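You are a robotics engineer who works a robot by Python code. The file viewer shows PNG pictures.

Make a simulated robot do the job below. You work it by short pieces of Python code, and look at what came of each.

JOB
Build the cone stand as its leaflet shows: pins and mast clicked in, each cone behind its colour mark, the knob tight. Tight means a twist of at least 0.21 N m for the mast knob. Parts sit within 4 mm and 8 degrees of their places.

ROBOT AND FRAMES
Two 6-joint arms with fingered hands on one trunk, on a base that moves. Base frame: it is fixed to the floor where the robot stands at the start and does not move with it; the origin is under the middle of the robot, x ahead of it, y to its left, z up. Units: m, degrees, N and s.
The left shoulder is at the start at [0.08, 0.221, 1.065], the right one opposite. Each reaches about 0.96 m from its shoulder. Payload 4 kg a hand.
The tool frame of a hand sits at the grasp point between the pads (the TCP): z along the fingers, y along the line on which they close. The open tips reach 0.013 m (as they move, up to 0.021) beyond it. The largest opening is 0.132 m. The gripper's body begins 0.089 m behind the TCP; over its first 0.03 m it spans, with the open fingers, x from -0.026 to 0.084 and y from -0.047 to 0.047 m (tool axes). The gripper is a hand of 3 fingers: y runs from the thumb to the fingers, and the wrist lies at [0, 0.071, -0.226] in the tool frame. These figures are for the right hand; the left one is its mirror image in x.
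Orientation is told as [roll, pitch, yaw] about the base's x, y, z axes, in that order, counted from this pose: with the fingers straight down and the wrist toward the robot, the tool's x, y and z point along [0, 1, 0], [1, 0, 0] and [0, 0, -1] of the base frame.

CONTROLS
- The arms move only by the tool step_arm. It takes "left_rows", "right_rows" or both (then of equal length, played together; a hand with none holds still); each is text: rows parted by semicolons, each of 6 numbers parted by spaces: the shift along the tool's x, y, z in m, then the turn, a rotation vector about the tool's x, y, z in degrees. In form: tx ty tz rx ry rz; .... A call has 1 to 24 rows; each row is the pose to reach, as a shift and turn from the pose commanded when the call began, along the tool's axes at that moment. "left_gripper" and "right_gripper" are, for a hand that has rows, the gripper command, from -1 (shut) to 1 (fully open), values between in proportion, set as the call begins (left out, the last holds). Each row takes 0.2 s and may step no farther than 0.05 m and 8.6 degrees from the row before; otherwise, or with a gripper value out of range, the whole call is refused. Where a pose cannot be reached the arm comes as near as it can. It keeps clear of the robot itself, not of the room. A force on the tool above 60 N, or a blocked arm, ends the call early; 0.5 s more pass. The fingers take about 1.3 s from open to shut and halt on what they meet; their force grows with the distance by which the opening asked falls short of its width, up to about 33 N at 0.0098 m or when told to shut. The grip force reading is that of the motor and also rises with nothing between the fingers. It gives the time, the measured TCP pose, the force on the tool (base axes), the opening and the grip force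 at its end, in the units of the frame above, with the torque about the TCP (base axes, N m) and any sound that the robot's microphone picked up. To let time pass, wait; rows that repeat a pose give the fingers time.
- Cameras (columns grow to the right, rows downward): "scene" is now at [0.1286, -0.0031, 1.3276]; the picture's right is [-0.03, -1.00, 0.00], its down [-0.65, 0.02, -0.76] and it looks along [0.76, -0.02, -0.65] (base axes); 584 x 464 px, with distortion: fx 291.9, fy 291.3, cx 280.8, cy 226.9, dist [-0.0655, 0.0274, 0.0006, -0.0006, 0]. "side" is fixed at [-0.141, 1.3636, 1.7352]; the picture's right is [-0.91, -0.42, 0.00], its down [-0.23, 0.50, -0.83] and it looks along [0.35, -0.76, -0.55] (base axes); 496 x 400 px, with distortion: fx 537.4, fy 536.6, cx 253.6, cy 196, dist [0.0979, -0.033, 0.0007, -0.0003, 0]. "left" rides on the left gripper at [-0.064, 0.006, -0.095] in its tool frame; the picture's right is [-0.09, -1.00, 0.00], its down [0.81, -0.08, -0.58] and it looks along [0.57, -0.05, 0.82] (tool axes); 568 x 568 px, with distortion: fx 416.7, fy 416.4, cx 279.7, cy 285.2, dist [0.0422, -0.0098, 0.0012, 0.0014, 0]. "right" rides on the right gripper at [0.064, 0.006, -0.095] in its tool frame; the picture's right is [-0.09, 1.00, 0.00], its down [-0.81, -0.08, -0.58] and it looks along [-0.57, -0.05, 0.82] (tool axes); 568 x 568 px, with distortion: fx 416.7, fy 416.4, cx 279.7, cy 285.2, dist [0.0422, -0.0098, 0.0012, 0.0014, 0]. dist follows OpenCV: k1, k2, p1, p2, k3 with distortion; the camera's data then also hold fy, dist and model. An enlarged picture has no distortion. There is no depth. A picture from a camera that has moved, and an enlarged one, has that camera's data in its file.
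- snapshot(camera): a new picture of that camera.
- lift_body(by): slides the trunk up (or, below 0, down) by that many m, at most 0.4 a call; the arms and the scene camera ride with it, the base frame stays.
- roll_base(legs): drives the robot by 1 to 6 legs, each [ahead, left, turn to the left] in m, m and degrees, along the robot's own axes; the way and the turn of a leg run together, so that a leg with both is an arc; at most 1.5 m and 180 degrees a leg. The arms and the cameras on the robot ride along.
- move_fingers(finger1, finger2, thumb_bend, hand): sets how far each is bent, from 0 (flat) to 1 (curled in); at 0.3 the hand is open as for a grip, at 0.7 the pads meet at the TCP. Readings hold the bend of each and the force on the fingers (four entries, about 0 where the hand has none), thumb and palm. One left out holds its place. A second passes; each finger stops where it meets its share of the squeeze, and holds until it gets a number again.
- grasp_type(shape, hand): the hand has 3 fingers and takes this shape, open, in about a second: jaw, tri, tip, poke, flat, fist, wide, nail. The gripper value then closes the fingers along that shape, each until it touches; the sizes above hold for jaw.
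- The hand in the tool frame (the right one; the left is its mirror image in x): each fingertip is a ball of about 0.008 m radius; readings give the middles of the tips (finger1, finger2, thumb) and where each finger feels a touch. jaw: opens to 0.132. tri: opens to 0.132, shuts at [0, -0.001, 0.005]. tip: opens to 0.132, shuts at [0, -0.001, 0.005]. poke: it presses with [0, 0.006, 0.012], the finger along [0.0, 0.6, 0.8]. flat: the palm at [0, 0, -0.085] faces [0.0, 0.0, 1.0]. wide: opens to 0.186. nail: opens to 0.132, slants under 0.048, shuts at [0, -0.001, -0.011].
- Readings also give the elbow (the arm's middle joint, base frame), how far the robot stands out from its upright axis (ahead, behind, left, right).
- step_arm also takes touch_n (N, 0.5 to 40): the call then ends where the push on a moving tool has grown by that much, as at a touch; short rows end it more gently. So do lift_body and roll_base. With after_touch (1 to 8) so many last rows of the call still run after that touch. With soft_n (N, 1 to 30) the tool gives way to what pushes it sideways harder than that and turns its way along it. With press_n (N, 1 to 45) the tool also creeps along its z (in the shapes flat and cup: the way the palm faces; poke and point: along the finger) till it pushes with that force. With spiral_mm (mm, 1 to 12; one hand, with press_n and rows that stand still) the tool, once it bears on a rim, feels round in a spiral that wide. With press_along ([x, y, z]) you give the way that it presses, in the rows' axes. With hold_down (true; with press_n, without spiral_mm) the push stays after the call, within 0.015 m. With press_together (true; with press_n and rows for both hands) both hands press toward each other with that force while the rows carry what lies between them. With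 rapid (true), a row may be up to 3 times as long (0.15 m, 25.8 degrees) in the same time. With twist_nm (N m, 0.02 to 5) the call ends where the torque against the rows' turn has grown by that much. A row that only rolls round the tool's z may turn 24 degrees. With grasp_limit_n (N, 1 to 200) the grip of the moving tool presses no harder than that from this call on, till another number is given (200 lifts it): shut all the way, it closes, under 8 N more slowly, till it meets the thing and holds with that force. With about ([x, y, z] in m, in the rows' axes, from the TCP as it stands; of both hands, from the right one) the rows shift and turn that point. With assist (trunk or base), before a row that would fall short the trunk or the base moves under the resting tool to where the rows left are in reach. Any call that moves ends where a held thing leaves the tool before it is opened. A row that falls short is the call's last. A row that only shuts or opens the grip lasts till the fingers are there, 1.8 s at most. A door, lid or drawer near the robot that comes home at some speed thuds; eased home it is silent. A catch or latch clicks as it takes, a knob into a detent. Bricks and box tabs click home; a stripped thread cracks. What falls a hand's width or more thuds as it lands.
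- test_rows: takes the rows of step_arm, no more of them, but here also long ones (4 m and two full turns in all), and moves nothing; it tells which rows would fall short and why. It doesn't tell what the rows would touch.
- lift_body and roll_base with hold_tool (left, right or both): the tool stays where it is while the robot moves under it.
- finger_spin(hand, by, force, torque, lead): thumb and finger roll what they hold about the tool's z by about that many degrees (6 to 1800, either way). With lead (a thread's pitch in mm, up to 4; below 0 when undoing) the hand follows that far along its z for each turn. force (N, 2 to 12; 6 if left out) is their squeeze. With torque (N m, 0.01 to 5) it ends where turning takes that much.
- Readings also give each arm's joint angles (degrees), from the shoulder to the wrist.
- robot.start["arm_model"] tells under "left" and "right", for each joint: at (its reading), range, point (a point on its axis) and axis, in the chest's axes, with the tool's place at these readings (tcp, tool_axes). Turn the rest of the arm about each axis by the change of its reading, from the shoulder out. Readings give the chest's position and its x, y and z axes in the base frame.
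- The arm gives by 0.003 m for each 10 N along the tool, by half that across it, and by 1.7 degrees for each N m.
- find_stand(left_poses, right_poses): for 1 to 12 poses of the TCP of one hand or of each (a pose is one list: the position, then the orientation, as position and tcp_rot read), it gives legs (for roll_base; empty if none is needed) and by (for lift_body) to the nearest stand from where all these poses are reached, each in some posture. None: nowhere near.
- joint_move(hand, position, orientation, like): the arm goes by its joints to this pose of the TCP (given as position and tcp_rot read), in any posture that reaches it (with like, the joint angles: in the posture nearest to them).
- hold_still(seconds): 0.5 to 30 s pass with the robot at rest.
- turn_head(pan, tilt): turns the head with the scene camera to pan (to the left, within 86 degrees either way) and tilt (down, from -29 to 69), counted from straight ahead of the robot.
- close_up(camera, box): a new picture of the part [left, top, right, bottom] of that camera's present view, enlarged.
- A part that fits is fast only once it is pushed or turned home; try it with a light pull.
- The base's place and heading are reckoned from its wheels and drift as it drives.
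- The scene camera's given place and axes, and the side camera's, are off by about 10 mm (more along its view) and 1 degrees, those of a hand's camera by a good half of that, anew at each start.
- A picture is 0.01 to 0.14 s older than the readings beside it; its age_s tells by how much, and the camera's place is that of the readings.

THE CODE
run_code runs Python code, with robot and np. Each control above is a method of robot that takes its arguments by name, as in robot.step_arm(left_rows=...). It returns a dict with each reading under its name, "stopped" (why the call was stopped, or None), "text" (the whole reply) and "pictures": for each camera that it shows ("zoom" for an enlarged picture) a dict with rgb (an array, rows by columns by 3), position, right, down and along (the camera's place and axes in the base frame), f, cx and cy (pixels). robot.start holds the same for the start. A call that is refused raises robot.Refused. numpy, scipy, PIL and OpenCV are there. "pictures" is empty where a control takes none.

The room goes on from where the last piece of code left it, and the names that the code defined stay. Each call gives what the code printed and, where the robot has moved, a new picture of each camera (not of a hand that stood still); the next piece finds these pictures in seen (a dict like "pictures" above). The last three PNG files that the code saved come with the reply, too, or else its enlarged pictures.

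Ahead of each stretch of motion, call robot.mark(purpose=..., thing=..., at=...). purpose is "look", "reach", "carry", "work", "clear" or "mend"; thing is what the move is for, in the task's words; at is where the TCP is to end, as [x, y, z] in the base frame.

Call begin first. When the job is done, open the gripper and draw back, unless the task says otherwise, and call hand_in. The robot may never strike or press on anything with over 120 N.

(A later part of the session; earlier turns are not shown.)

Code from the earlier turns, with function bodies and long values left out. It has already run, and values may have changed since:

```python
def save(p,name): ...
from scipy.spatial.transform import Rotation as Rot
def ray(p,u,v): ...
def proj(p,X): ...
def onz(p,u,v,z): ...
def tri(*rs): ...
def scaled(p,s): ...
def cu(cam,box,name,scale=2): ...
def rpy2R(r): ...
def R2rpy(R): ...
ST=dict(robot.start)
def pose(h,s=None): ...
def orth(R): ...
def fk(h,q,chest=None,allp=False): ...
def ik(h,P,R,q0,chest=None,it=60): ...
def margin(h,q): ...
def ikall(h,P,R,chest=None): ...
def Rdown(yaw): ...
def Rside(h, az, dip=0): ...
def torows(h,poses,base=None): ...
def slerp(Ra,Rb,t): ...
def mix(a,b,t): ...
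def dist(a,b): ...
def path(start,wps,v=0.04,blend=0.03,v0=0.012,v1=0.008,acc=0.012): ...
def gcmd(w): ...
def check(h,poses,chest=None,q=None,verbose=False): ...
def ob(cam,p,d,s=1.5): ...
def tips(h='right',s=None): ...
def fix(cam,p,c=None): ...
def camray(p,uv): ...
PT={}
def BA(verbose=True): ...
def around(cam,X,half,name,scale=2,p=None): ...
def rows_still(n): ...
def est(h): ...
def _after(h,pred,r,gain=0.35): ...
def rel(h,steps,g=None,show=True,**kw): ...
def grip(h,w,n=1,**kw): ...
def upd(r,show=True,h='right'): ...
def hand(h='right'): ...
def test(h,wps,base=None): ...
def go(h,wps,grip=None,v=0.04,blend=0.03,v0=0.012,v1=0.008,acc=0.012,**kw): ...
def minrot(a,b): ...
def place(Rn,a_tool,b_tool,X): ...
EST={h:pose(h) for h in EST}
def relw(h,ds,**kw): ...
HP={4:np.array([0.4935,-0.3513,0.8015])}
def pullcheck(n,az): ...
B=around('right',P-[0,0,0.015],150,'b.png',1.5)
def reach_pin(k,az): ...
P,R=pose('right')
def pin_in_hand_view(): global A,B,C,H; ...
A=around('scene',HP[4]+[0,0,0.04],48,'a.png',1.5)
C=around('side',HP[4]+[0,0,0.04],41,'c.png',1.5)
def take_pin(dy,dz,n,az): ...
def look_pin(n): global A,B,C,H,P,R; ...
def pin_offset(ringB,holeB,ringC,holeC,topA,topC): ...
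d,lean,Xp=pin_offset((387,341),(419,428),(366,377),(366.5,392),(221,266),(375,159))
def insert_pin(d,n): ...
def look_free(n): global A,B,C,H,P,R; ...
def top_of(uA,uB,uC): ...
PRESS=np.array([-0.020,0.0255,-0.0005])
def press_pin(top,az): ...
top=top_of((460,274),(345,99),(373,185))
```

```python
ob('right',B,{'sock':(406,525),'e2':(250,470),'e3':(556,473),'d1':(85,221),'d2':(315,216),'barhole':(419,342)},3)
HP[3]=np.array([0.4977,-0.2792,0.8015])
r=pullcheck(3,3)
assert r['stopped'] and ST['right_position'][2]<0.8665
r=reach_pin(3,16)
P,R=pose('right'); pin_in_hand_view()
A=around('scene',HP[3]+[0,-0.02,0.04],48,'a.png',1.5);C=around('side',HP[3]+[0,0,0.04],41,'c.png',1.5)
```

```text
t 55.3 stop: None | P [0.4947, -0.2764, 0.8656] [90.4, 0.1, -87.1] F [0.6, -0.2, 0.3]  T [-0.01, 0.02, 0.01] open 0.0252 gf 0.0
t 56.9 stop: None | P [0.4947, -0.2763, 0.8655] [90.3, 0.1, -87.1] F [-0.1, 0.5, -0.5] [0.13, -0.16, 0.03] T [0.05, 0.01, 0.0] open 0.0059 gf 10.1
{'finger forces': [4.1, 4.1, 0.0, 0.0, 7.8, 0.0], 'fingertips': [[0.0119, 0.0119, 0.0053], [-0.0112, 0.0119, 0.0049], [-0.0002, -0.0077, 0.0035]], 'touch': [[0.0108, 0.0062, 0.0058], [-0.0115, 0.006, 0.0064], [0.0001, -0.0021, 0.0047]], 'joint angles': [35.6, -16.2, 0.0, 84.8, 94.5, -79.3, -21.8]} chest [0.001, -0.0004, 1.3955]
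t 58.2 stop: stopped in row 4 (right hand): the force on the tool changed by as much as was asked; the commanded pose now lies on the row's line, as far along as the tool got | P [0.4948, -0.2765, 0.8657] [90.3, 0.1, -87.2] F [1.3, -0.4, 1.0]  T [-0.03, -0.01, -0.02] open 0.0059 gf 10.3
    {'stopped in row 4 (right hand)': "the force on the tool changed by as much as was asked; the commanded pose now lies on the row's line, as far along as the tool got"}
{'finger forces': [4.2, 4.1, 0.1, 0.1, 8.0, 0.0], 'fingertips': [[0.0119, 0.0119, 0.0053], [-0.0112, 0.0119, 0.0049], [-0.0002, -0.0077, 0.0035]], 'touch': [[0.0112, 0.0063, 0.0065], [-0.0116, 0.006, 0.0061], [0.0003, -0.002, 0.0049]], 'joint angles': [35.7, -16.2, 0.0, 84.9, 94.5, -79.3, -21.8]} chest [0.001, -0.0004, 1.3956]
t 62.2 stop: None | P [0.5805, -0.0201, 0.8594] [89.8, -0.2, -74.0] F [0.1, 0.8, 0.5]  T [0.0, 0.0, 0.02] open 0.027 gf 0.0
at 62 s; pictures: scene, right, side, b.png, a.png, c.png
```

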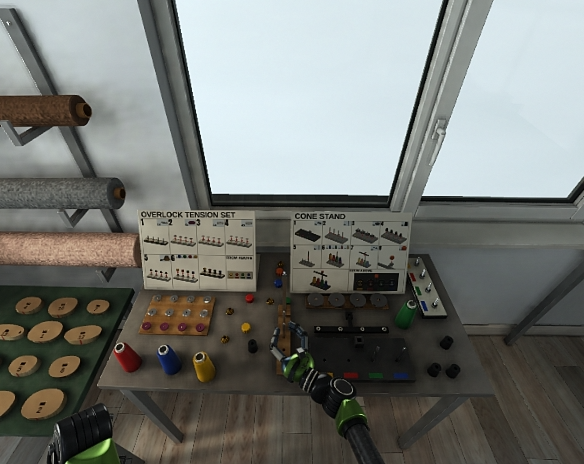

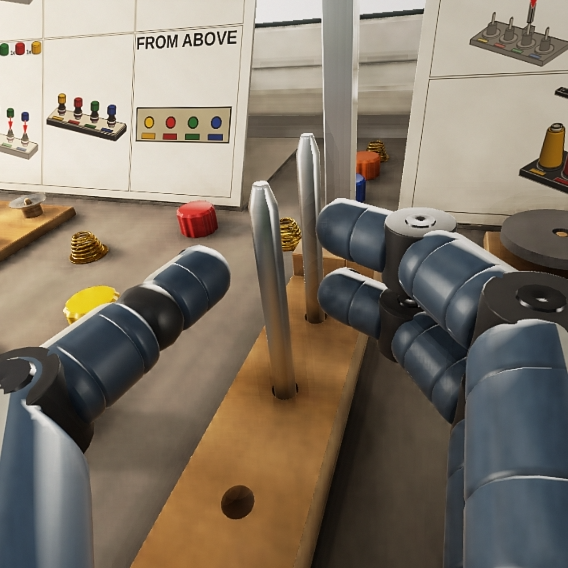

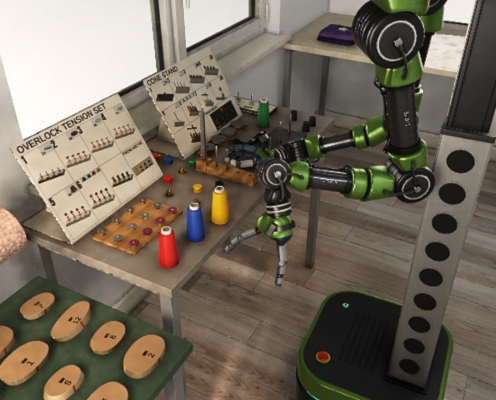

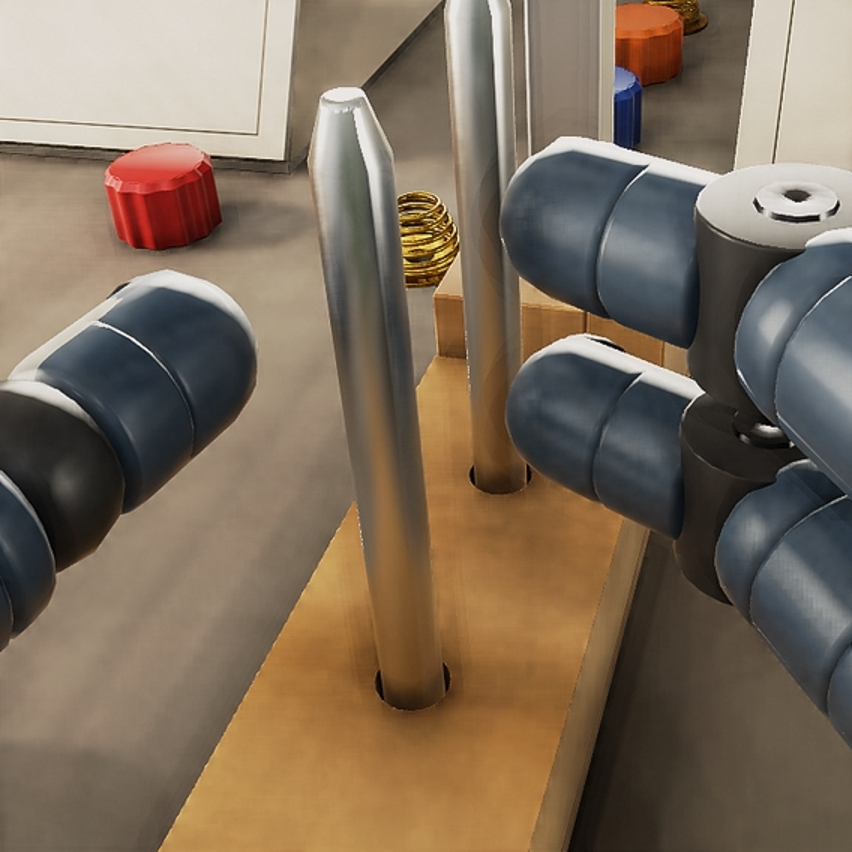

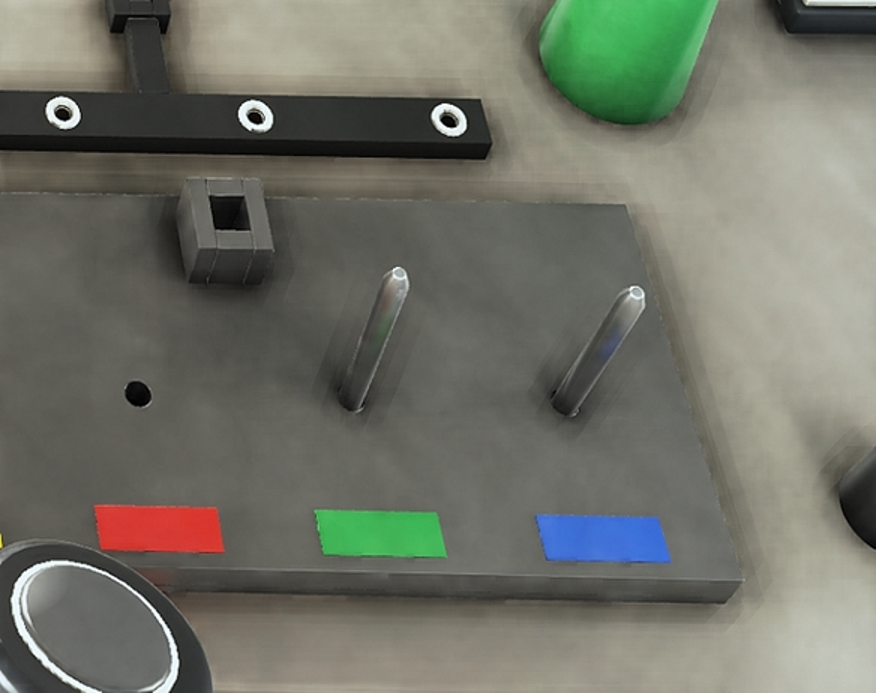

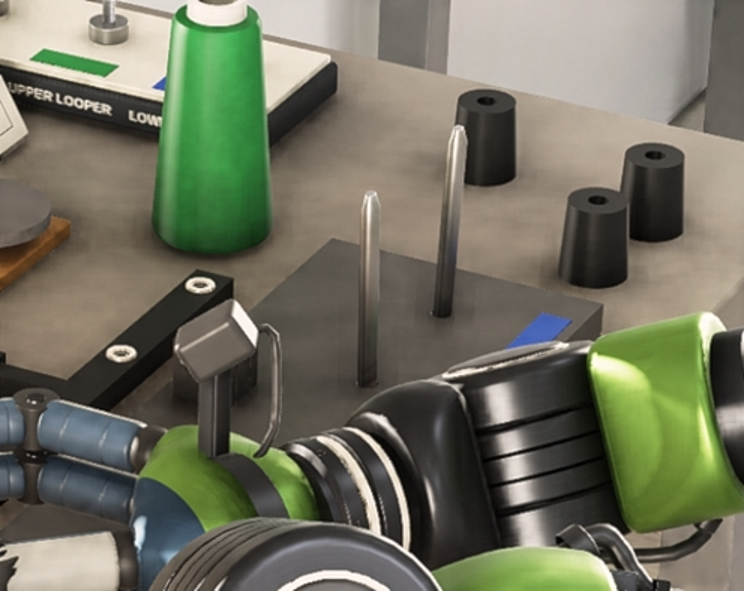

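```python
X,e=tri(ray(fix('scene',A),399,273),ray(fix('side',C),371,193)); X4,e=tri(ray(fix('scene',A),636,293),ray(fix('side',C),458,128)); print('tops',X,X4)
Bf=fix('right',B)
a=R.T@(onz(Bf,343,95,0.8859)-P); b=R.T@(onz(Bf,413,683,0.8077)-P); print(a,b)
take_pin(-0.002,0.0017,2,6)
```

```text
tops [ 0.4986 -0.2786  0.888 ] [ 0.4896 -0.3515  0.8877]
[ 0.0265 -0.0019  0.0037] [-0.0517 -0.0022  0.0028]
t 64.6 stop: None | P [0.5837, -0.0184, 0.8595] [89.7, -0.2, -74.0] F [3.1, 0.4, 0.0] [0.65, 0.2, 0.02] T [0.02, 0.02, -0.02] open 0.0013 gf 9.9
{'finger forces': [2.6, 2.9, 0.0, 0.0, 4.3, 0.1], 'fingertips': [[0.0118, 0.0043, 0.0036], [-0.0121, 0.0067, 0.004], [-0.0003, -0.0048, 0.0023]], 'touch': [[0.0096, 0.0045, -0.0018], [-0.0117, 0.0039, -0.0018], [0.0007, 0.0009, -0.0028]], 'joint angles': [-13.5, -4.8, 0.0, 74.2, 110.6, -46.2, -28.9]} chest [0.0017, 0.0014, 1.3931]
Traceback (most recent call last):
  File "code39", line 5, in <module>
    take_pin(-0.002,0.0017,2,6)
    ~~~~~~~~^^^^^^^^^^^^^^^^^^^
  File "code35", line 6, in take_pin
    t=ST['right_touch']; assert all(x is not None for x in t) and max(x[2] for x in t)<0.0062 and min(x[2] for x in t)>-0.001,t
                                ^^^^^^^^^^^^^^^^^^^^^^^^^^^^^^^^^^^^^^^^^^^^^^^^^^^^^^^^^^^^^^^^^^^^^^^^^^^^^^^^^^^^^^^^^^^^^
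AssertionError: [[0.0096, 0.0045, -0.0018], [-0.0117, 0.0039, -0.0018], [0.0007, 0.0009, -0.0028]]
at 65 s; pictures: scene, right, side
```

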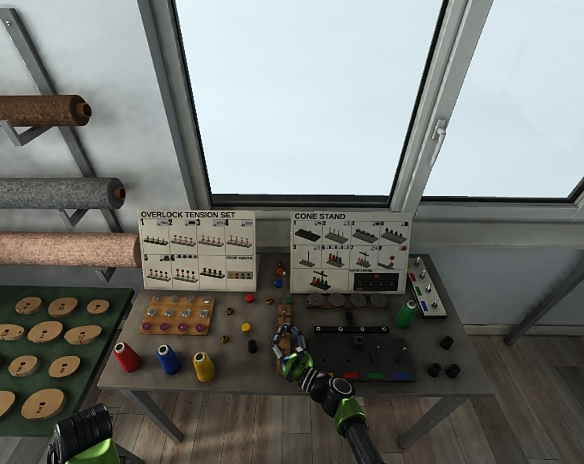

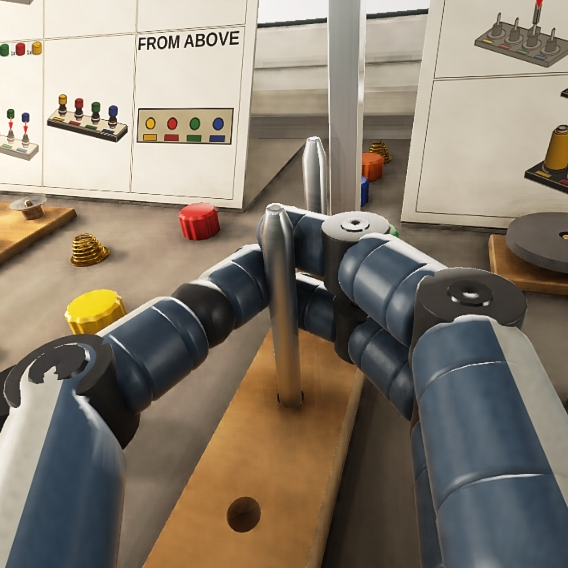

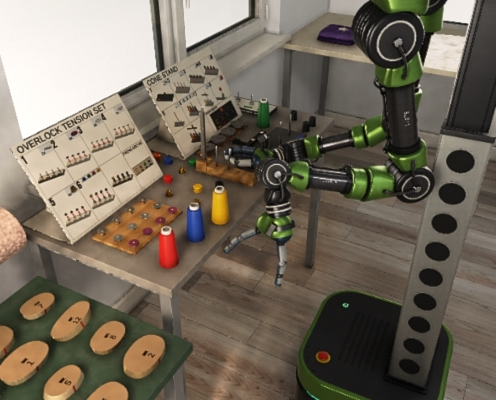

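```python
robot.mark(purpose='mend',thing='third pin',at=[0.577,-0.020,0.861])
r=rel('right',[[0.001,0,-0.002],[0.0015,0,-0.005]],g=0.024)
EST['right']=pose('right'); P,R=pose('right'); pin_in_hand_view()
A=around('scene',P,48,'a.png',1.5);C=around('side',P,41,'c.png',1.5)
```

```text
t 65.6 stop: None | P [0.5769, -0.0191, 0.8603] [89.7, -0.2, -74.0] F [0.2, -0.1, -0.3]  T [-0.04, 0.01, 0.01] open 0.0254 gf 0.1
at 66 s; pictures: scene, right, side, b.png, a.png, c.png
```

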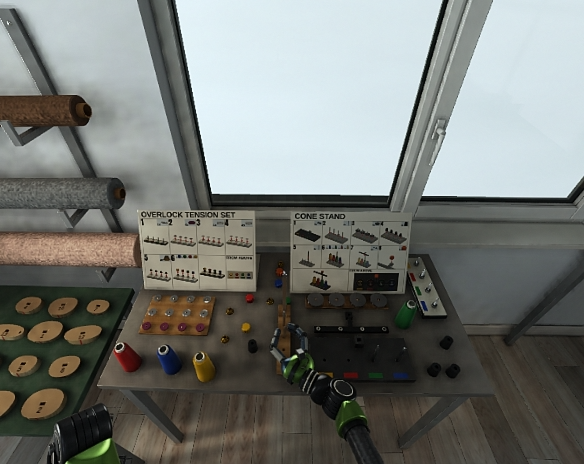

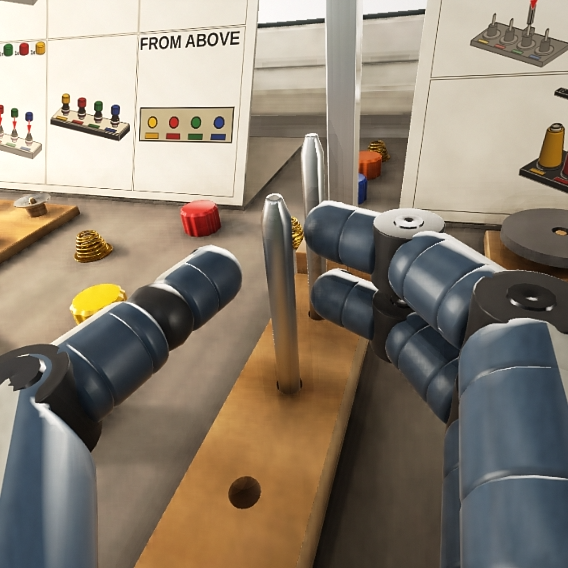

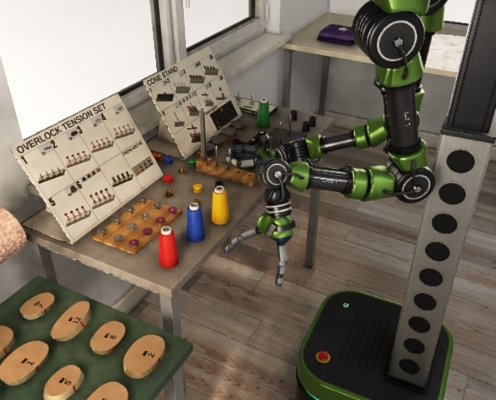

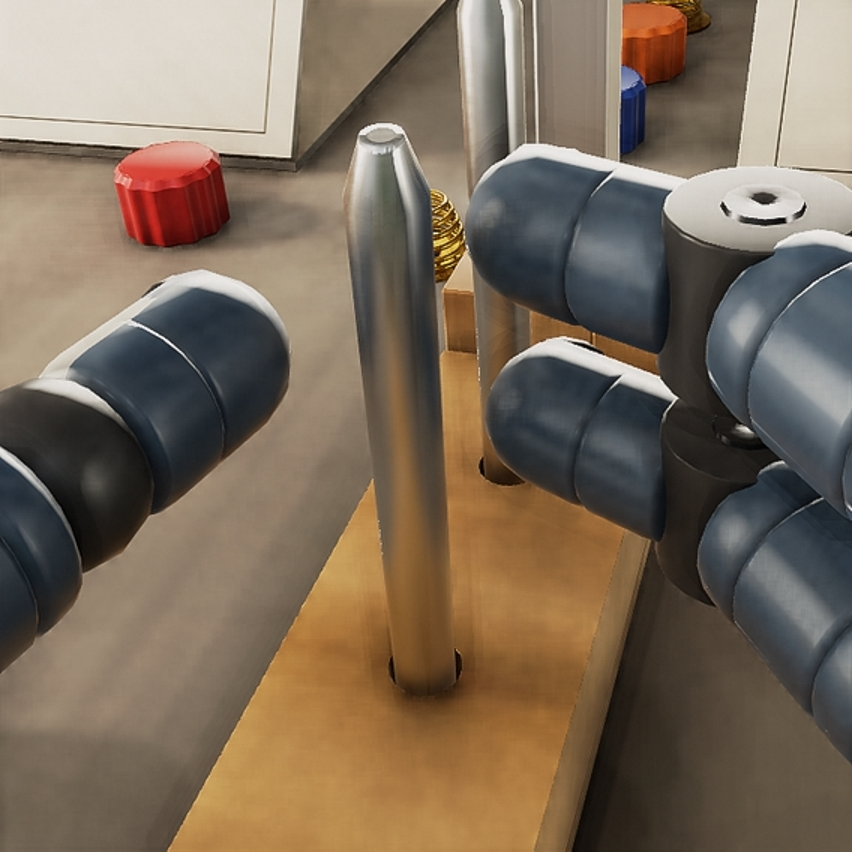

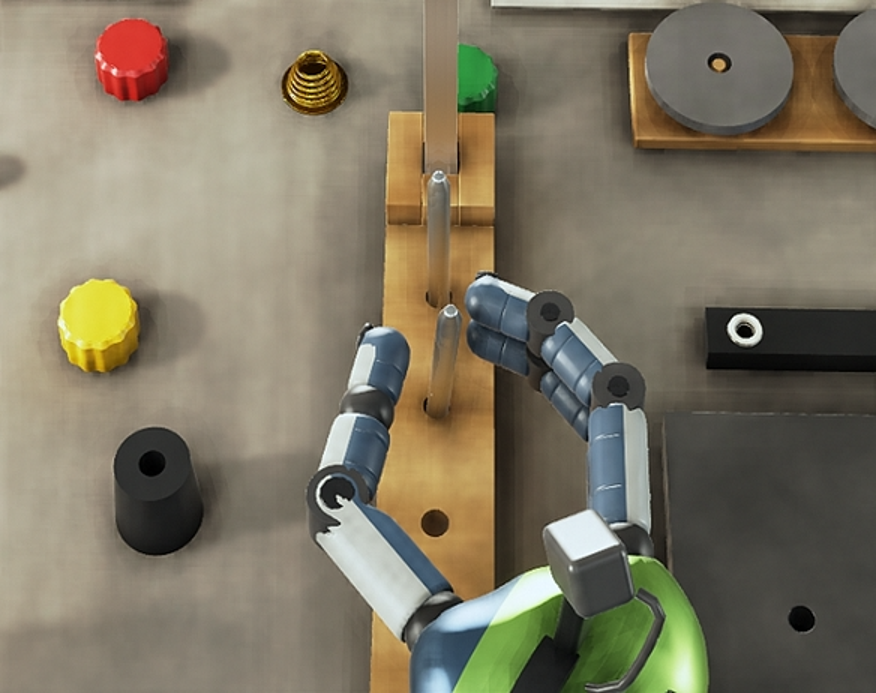

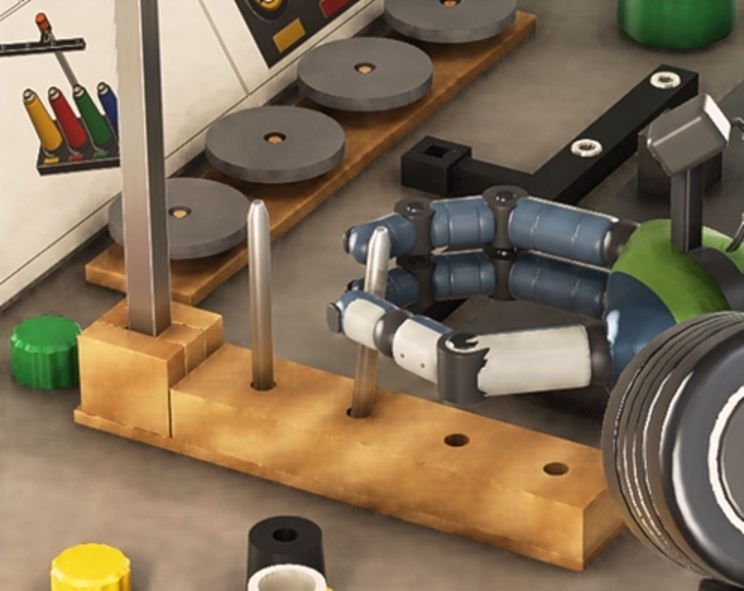

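```python
X=top_of((450,311),(381,133),(382,229))
Xb,e=tri(ray(fix('right',B),425,671),ray(fix('scene',A),438,407),ray(fix('side',C),361,413)); print(Xb,R.T@(Xb-P),e)
a=R.T@(X-P); b=R.T@(Xb-P); m=b+(a-b)*(-b[0])/(a[0]-b[0]); d=(a-b)/np.linalg.norm(a-b); print('at x=0',m,'axis',d)
Rr=minrot(np.array([1.,0,0]),d); w=np.degrees(Rot.from_matrix(Rr).as_rotvec()); t=m-Rr@np.array([0,0.0003,0.0033]); print(t,w)
s=np.r_[t,w]
r=rel('right',[s*0.4,s*0.8,s],g=0.018)
P,R=pose('right'); pin_in_hand_view(); hand()
```

```text
top [ 0.5731 -0.0224  0.886 ] [ 0.0257  0.0022 -0.0047] [0.7, 0.8, 0.1]
[ 0.5812 -0.0184  0.8082] [-0.0521  0.0004  0.0046] [1.0, 1.1, 0.2]
at x=0 [ 0.      0.0016 -0.0016] axis [ 0.9927  0.0236 -0.1183]
[-0.0004  0.0013 -0.0049] [0.     6.7941 1.3566]
t 66.7 stop: None | P [0.5732, -0.022, 0.8606] [96.3, 1.4, -73.8] F [0.4, 0.2, -0.7]  T [-0.02, 0.01, -0.01] open 0.0168 gf 0.1
{'finger forces': [0.0, 0.1, 0.0, 0.0, 0.0, 0.1], 'fingertips': [[0.0119, 0.0172, 0.0054], [-0.0123, 0.0171, 0.0055], [-0.0005, -0.0173, 0.0042]], 'joint angles': [-13.1, -3.9, 0.0, 68.0, 120.9, -52.5, -42.2]} chest [0.001, -0.0005, 1.3935]
at 67 s; pictures: scene, right, side, b.png
```

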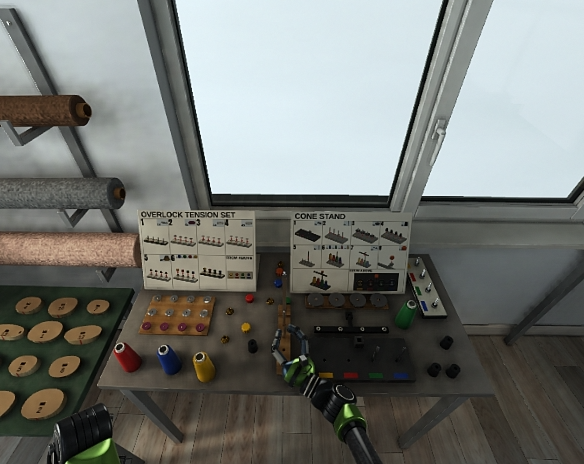

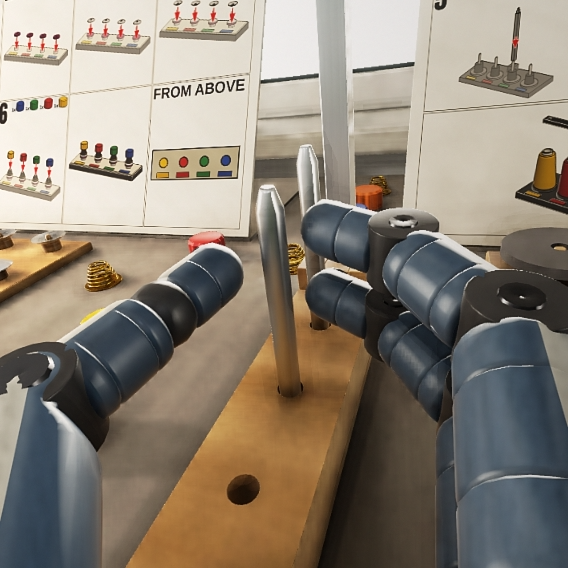

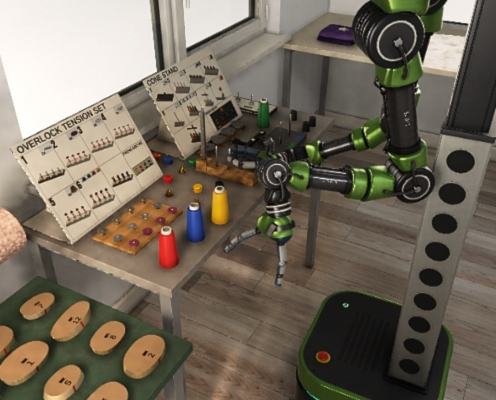

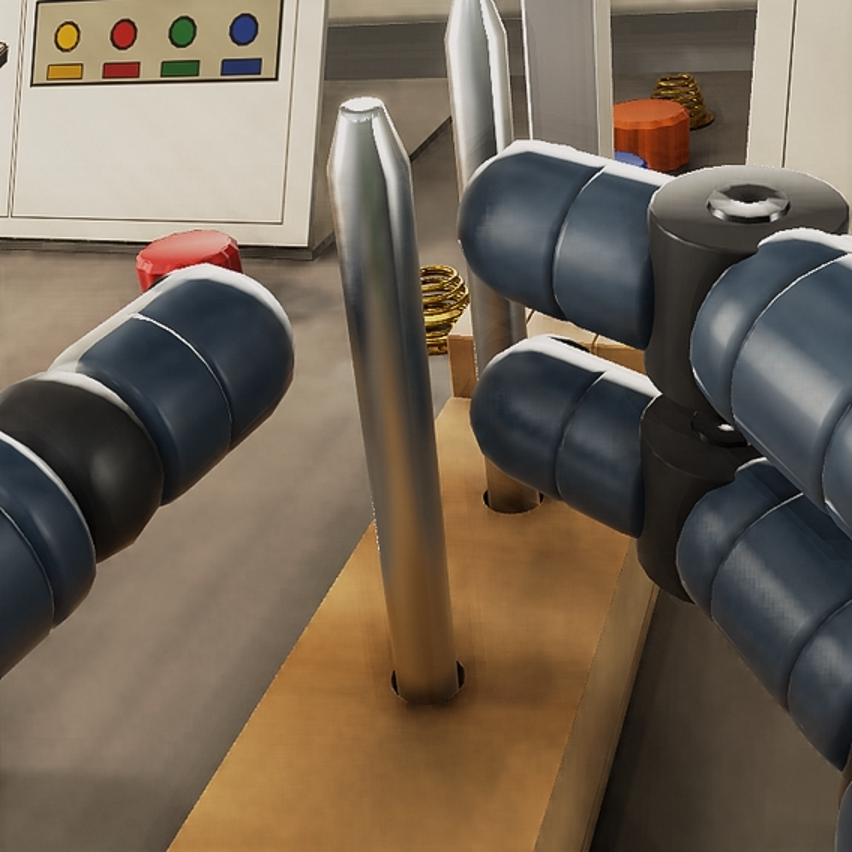

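```python
def take_pin(n,az):
    grip('right',0,1,grasp_limit_n=9); hand()
    t=ST['right_touch']; assert all(x is not None for x in t) and max(x[2] for x in t)<0.0072 and min(x[2] for x in t)>0.0,t
    P,R=est('right'); R1=Rside('right',az)
    tg=HP[n]+[0,0,0.008]-R1@np.array([-0.074,0.0005,0.002])
    robot.mark(purpose='carry',thing='pin',at=tg.tolist())
    up=P+R[:,0]*0.047
    go('right',[(up,R),(up+(tg-up)*[0.4,0.35,0],slerp(R,R1,.5)),(tg+[0,0.008,0.018],R1),(tg,R1)],blend=[0.014,0.03,0.018],v=0.04,v0=0.008,acc=0.007,v1=0.005); hand()
    look_pin(n)
take_pin(2,6)
```

```text
t 67.9 stop: None | P [0.5731, -0.0218, 0.8609] [96.4, 1.5, -73.8] F [0.5, 0.1, -0.5] [0.09, 0.02, -0.11] T [0.01, -0.01, -0.01] open 0.0029 gf 8.9
{'finger forces': [4.3, 4.8, 0.0, 0.0, 8.9, 0.0], 'fingertips': [[0.0122, 0.0105, 0.0042], [-0.0122, 0.0109, 0.0058], [0.0, -0.0096, 0.0044]], 'touch': [[0.0107, 0.0043, 0.0048], [-0.0119, 0.0055, 0.0053], [-0.0008, -0.0031, 0.0053]], 'joint angles': [-13.1, -3.9, 0.0, 68.1, 120.9, -52.4, -42.1]} chest [0.0009, -0.0005, 1.3935]
t 70.8 stop: None | P [0.499, -0.2085, 0.8836] [90.5, -0.2, -84.1] F [0.2, 0.4, 0.2]  T [0.02, 0.01, 0.03] open 0.0024 gf 8.7
{'finger forces': [4.6, 4.7, 0.0, 0.1, 9.3, 0.0], 'fingertips': [[0.0122, 0.0105, 0.0042], [-0.0126, 0.0107, 0.0064], [0.0, -0.0096, 0.0044]], 'touch': [[0.0119, 0.0047, 0.0047], [-0.0126, 0.0051, 0.0053], [0.0001, -0.0029, 0.0047]], 'joint angles': [21.9, -20.3, 0.0, 91.4, 97.7, -69.1, -20.8]} chest [0.0018, 0.0002, 1.3935]
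at 71 s; pictures: scene, right, side, b.png, a.png, c.png
```

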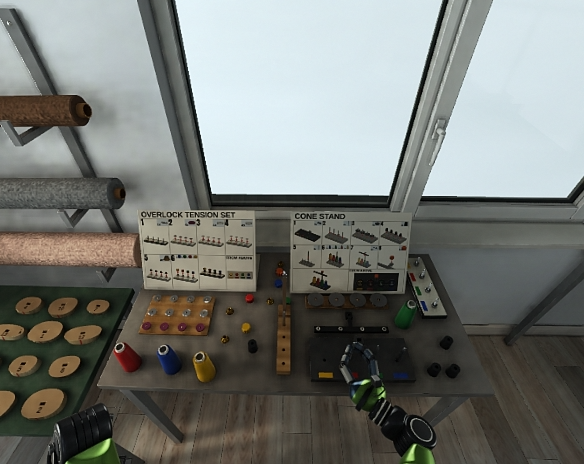

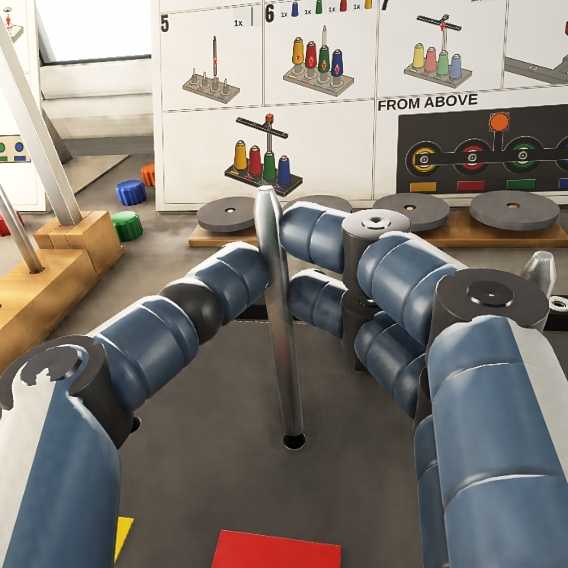

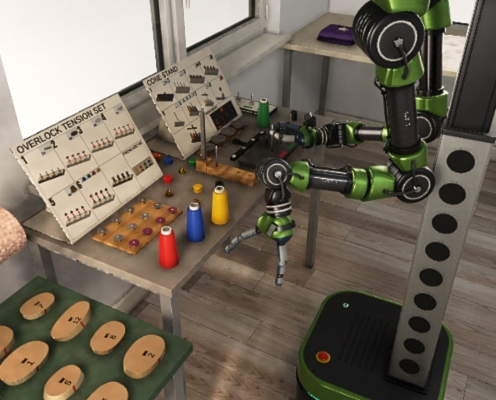

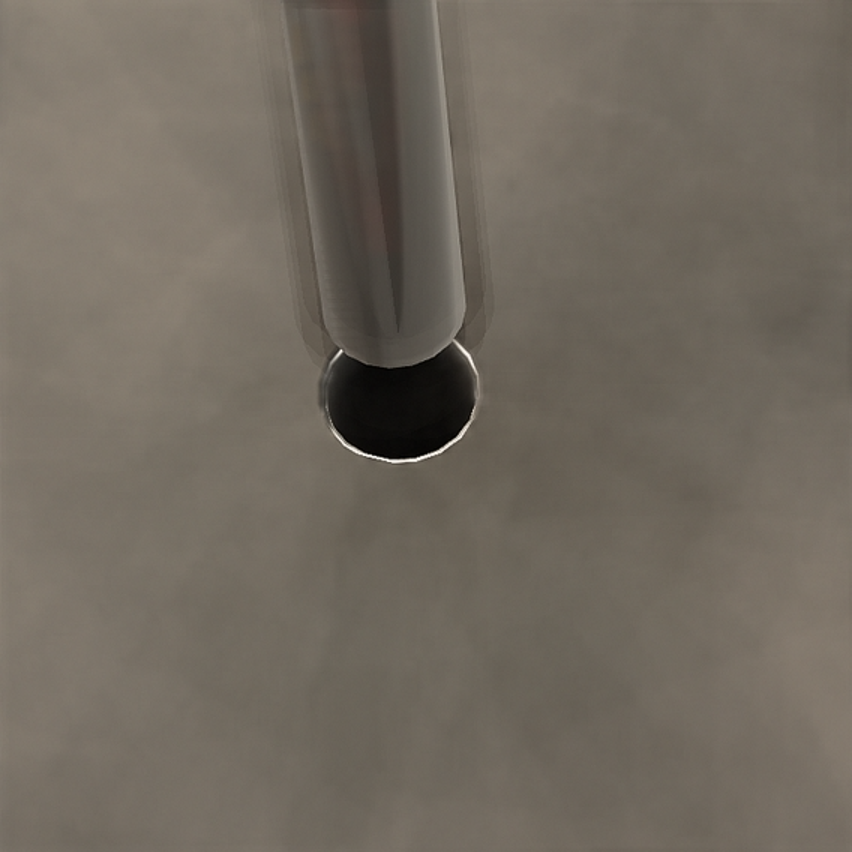

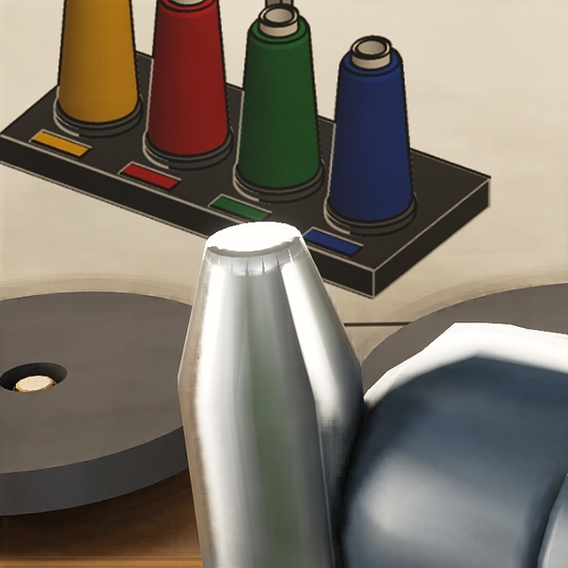

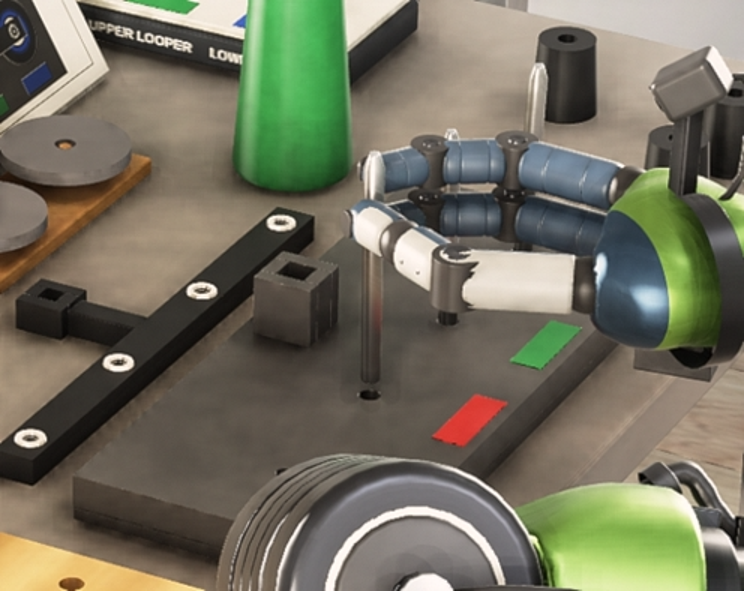

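```python
d,lean,Xp=pin_offset((394,308),(402,392),(369.5,379),(369.5,395),(254,238),(374,154))
r=insert_pin(d,2)
assert ST['right_position'][2]<0.871
r=grip('right',0.024,1)
look_free(2)
```

```text
hole [ 0.5013 -0.2076  0.8022] [0.0, 0.0] pin [ 0.5016 -0.2076  0.8094] [-0.0743 -0.0009  0.002 ] [0.0, 0.0] top [ 0.0245 -0.0011  0.0038] [0.1, 0.1] d [-0.0003  0.     -0.0072] lean [0.0008 0.0007 0.0988]
t 72.3 stop: stopped in row 5 (right hand): the force on the tool changed by as much as was asked; the commanded pose now lies on the row's line, as far along as the tool got | P [0.4996, -0.2086, 0.8762] [90.3, -0.1, -84.1] F [-0.6, -0.7, 1.7]  T [0.01, -0.01, -0.01] open 0.0024 gf 8.7
    {'stopped in row 5 (right hand)': "the force on the tool changed by as much as was asked; the commanded pose now lies on the row's line, as far along as the tool got"}
{'finger forces': [4.5, 4.9, 0.0, 0.0, 9.2, 0.0], 'fingertips': [[0.0122, 0.0105, 0.0042], [-0.0126, 0.0107, 0.0064], [0.0001, -0.0104, 0.0048]], 'touch': [[0.0121, 0.0039, 0.005], [-0.0111, 0.0043, 0.0055], [-0.0001, -0.0048, 0.0049]], 'joint angles': [21.8, -19.9, 0.0, 90.0, 98.1, -69.1, -21.9]} chest [0.0018, 0.0002, 1.3935]
Traceback (most recent call last):
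  File "code43", line 4, in <module>
    assert ST['right_position'][2]<0.871
           ^^^^^^^^^^^^^^^^^^^^^^^^^^^^^
AssertionError
at 72 s; pictures: scene, right, side
```

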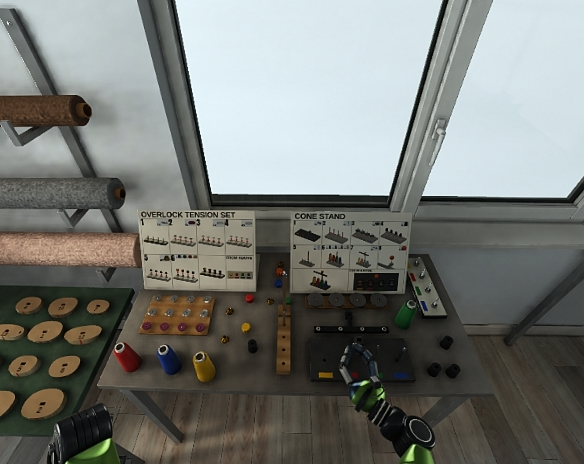

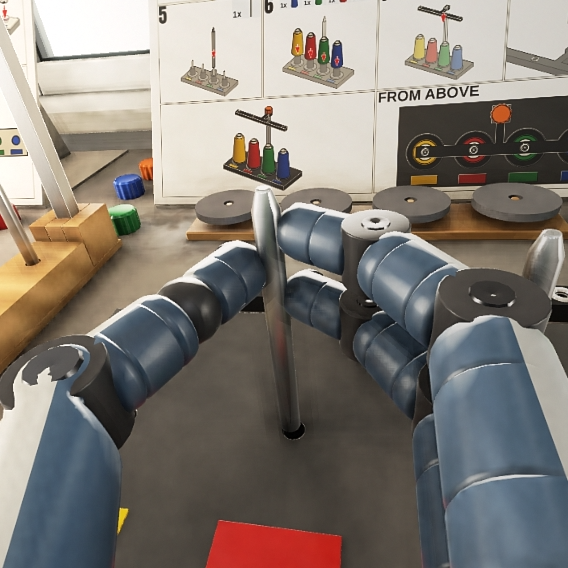

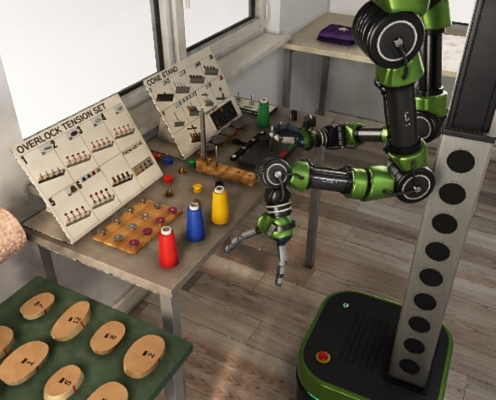

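```python
look_pin(2)
```

```text
at 72 s; pictures: b.png, a.png, c.png
```

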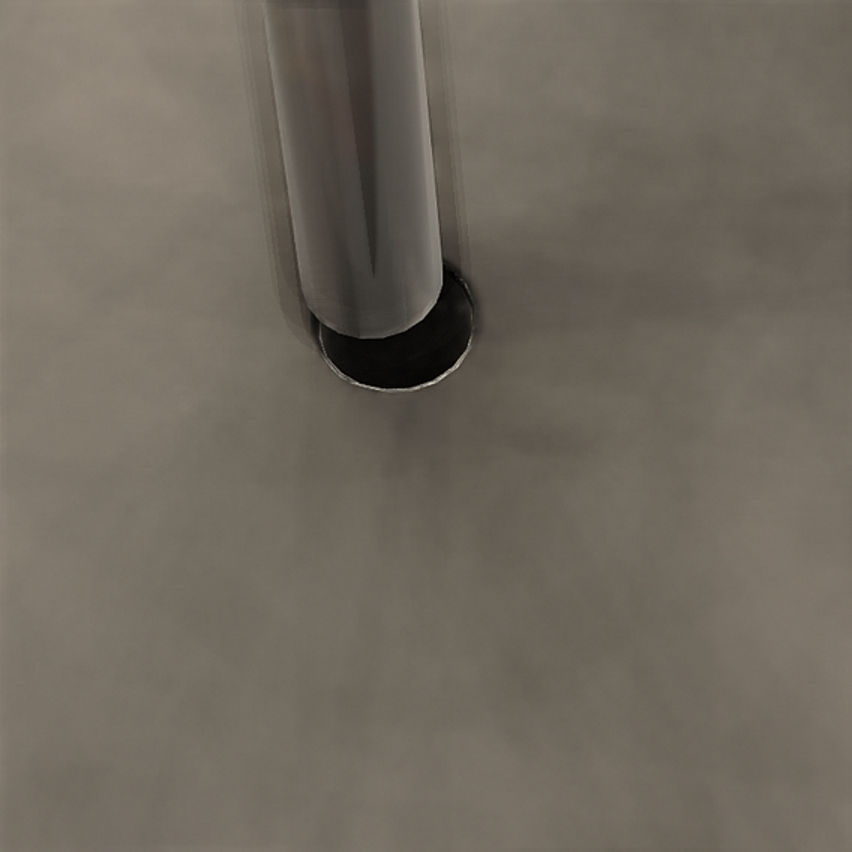

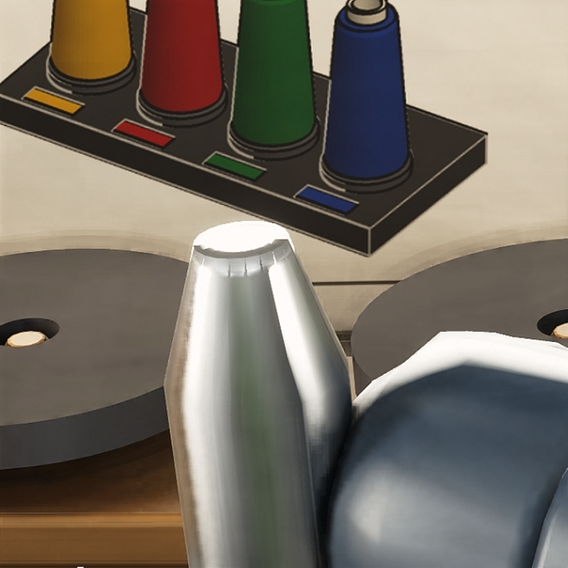

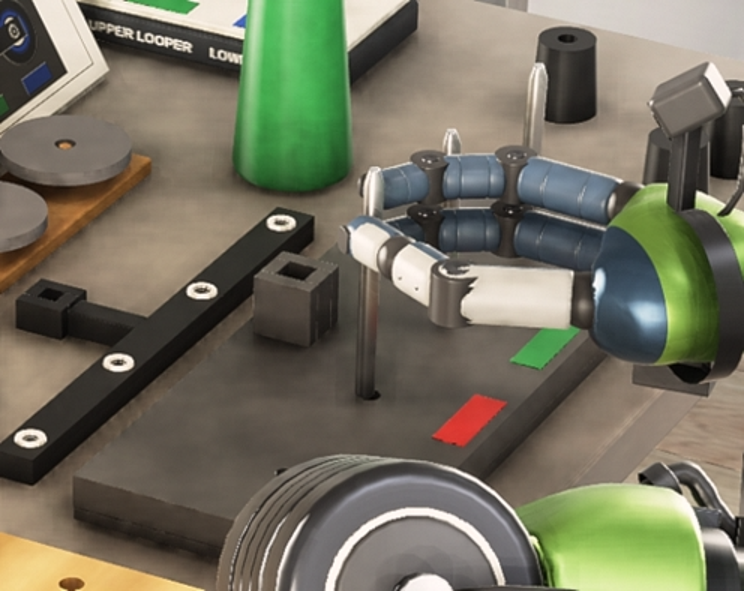

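```python
Bf=fix('right',B)
Xh=onz(Bf,396,324,0.8018); Xp=onz(Bf,371,280,0.8025); print(Xh,Xp,Xh-Xp)
d,lean,Xp=pin_offset((371,280),(396,324),(365,394),(369.5,395),(242,238),(372,169))
robot.mark(purpose='mend',thing='third pin',at=[0.4975,-0.210,0.877])
r=relw('right',[[0,0,0.002],[-0.002,-0.0015,0.002]])
look_pin(2)
```

```text
[ 0.5016 -0.208   0.8018] [ 0.5039 -0.2065  0.8025] [-0.0023 -0.0015 -0.0007]
hole [ 0.5015 -0.208   0.8019] [0.0, 0.0] pin [ 0.5032 -0.2066  0.803 ] [-0.0733 -0.0018  0.0034] [0.3, 0.3] top [ 0.0255 -0.0015  0.0036] [0.0, 0.0] d [-0.0016 -0.0015 -0.0011] lean [-0.0002 -0.0001  0.0987]
t 73.1 stop: None | P [0.4977, -0.209, 0.8787] [90.2, -0.1, -84.1] F [0.2, -0.1, 0.0]  T [-0.04, 0.0, 0.03] open 0.0019 gf 9.2
at 73 s; pictures: scene, side, b.png, a.png, c.png
```

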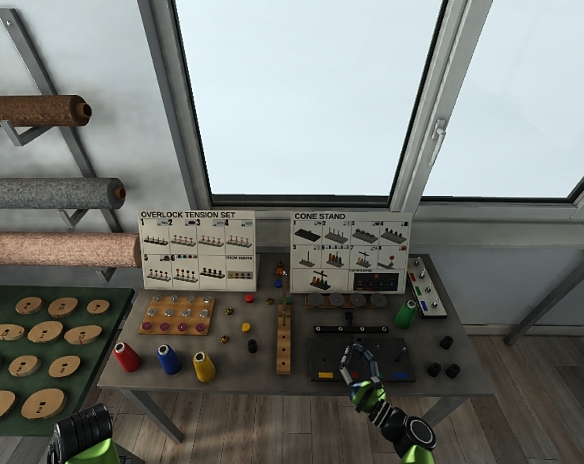

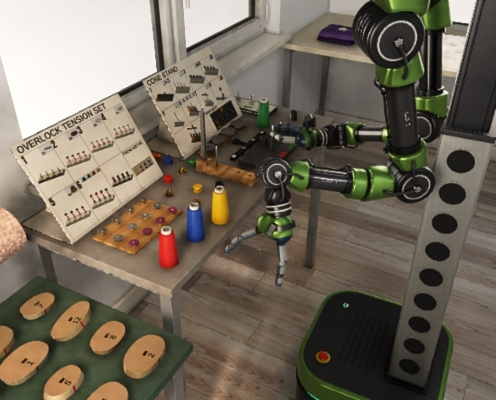

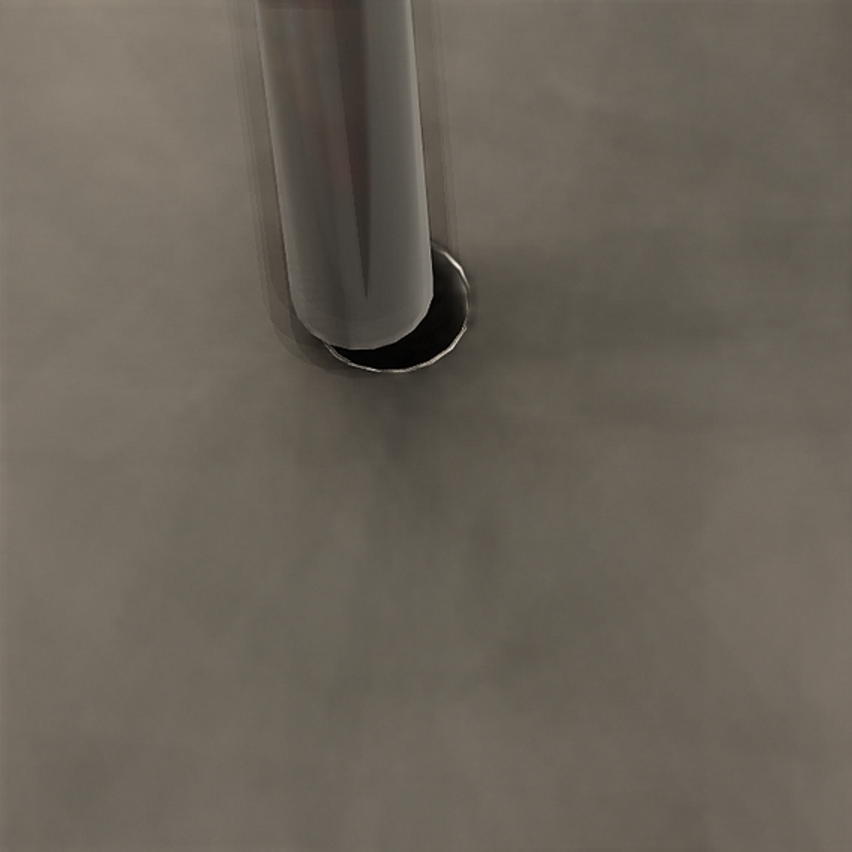

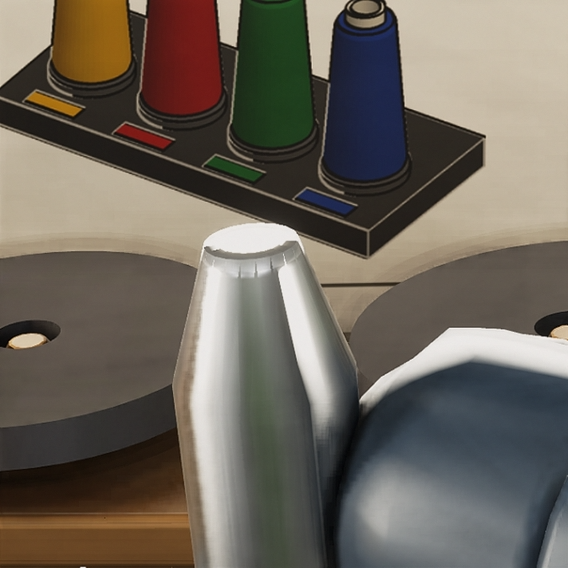

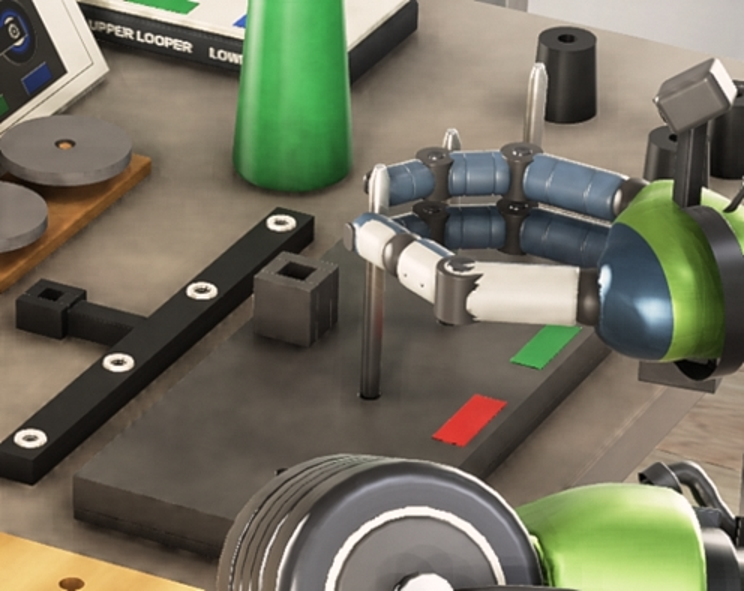

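```python
d,lean,Xp=pin_offset((363,290),(391,306),(369.5,393),(369.5,395),(252,239),(380,167))
robot.mark(purpose='work',thing='third pin',at=[0.4975,-0.211,0.868])
c=np.array([0.0002,-0.0018,0])
r=relw('right',[c,c+[0,0,-0.001],c+[0,0,-0.003],c+[0,0,-0.005],c+[0,0,-0.007],c+[0,0,-0.009],c+[0,0,-0.011]],touch_n=3.5); hand()
look_pin(2)
```

```text
hole [ 0.5013 -0.207   0.8026] [0.2, 0.2] pin [ 0.5008 -0.2056  0.8044] [-0.0743 -0.0032  0.0032] [0.3, 0.3] top [ 0.0249 -0.002   0.0023] [0.4, 0.4] d [ 0.0005 -0.0014 -0.0018] lean [-0.0011 -0.0012  0.0991]
t 75.2 stop: stopped in row 7 (right hand): the force on the tool changed by as much as was asked; the commanded pose now lies on the row's line, as far along as the tool got | P [0.4976, -0.2099, 0.8713] [90.2, -0.1, -84.1] F [0.6, 0.2, -2.4]  T [0.01, 0.0, -0.02] open 0.0014 gf 9.1
    {'stopped in row 7 (right hand)': "the force on the tool changed by as much as was asked; the commanded pose now lies on the row's line, as far along as the tool got"}
{'finger forces': [4.1, 4.4, 0.0, 0.0, 8.6, 0.0], 'fingertips': [[0.0122, 0.0105, 0.0042], [-0.0126, 0.0107, 0.0064], [0.0001, -0.0104, 0.0048]], 'touch': [[0.0118, 0.004, 0.0051], [-0.0103, 0.0032, 0.0049], [0.0, -0.0034, 0.0048]], 'joint angles': [22.6, -19.6, 0.0, 88.6, 98.1, -70.0, -22.8]} chest [0.002, 0.0001, 1.3935]
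at 75 s; pictures: scene, right, side, b.png, a.png, c.png
```

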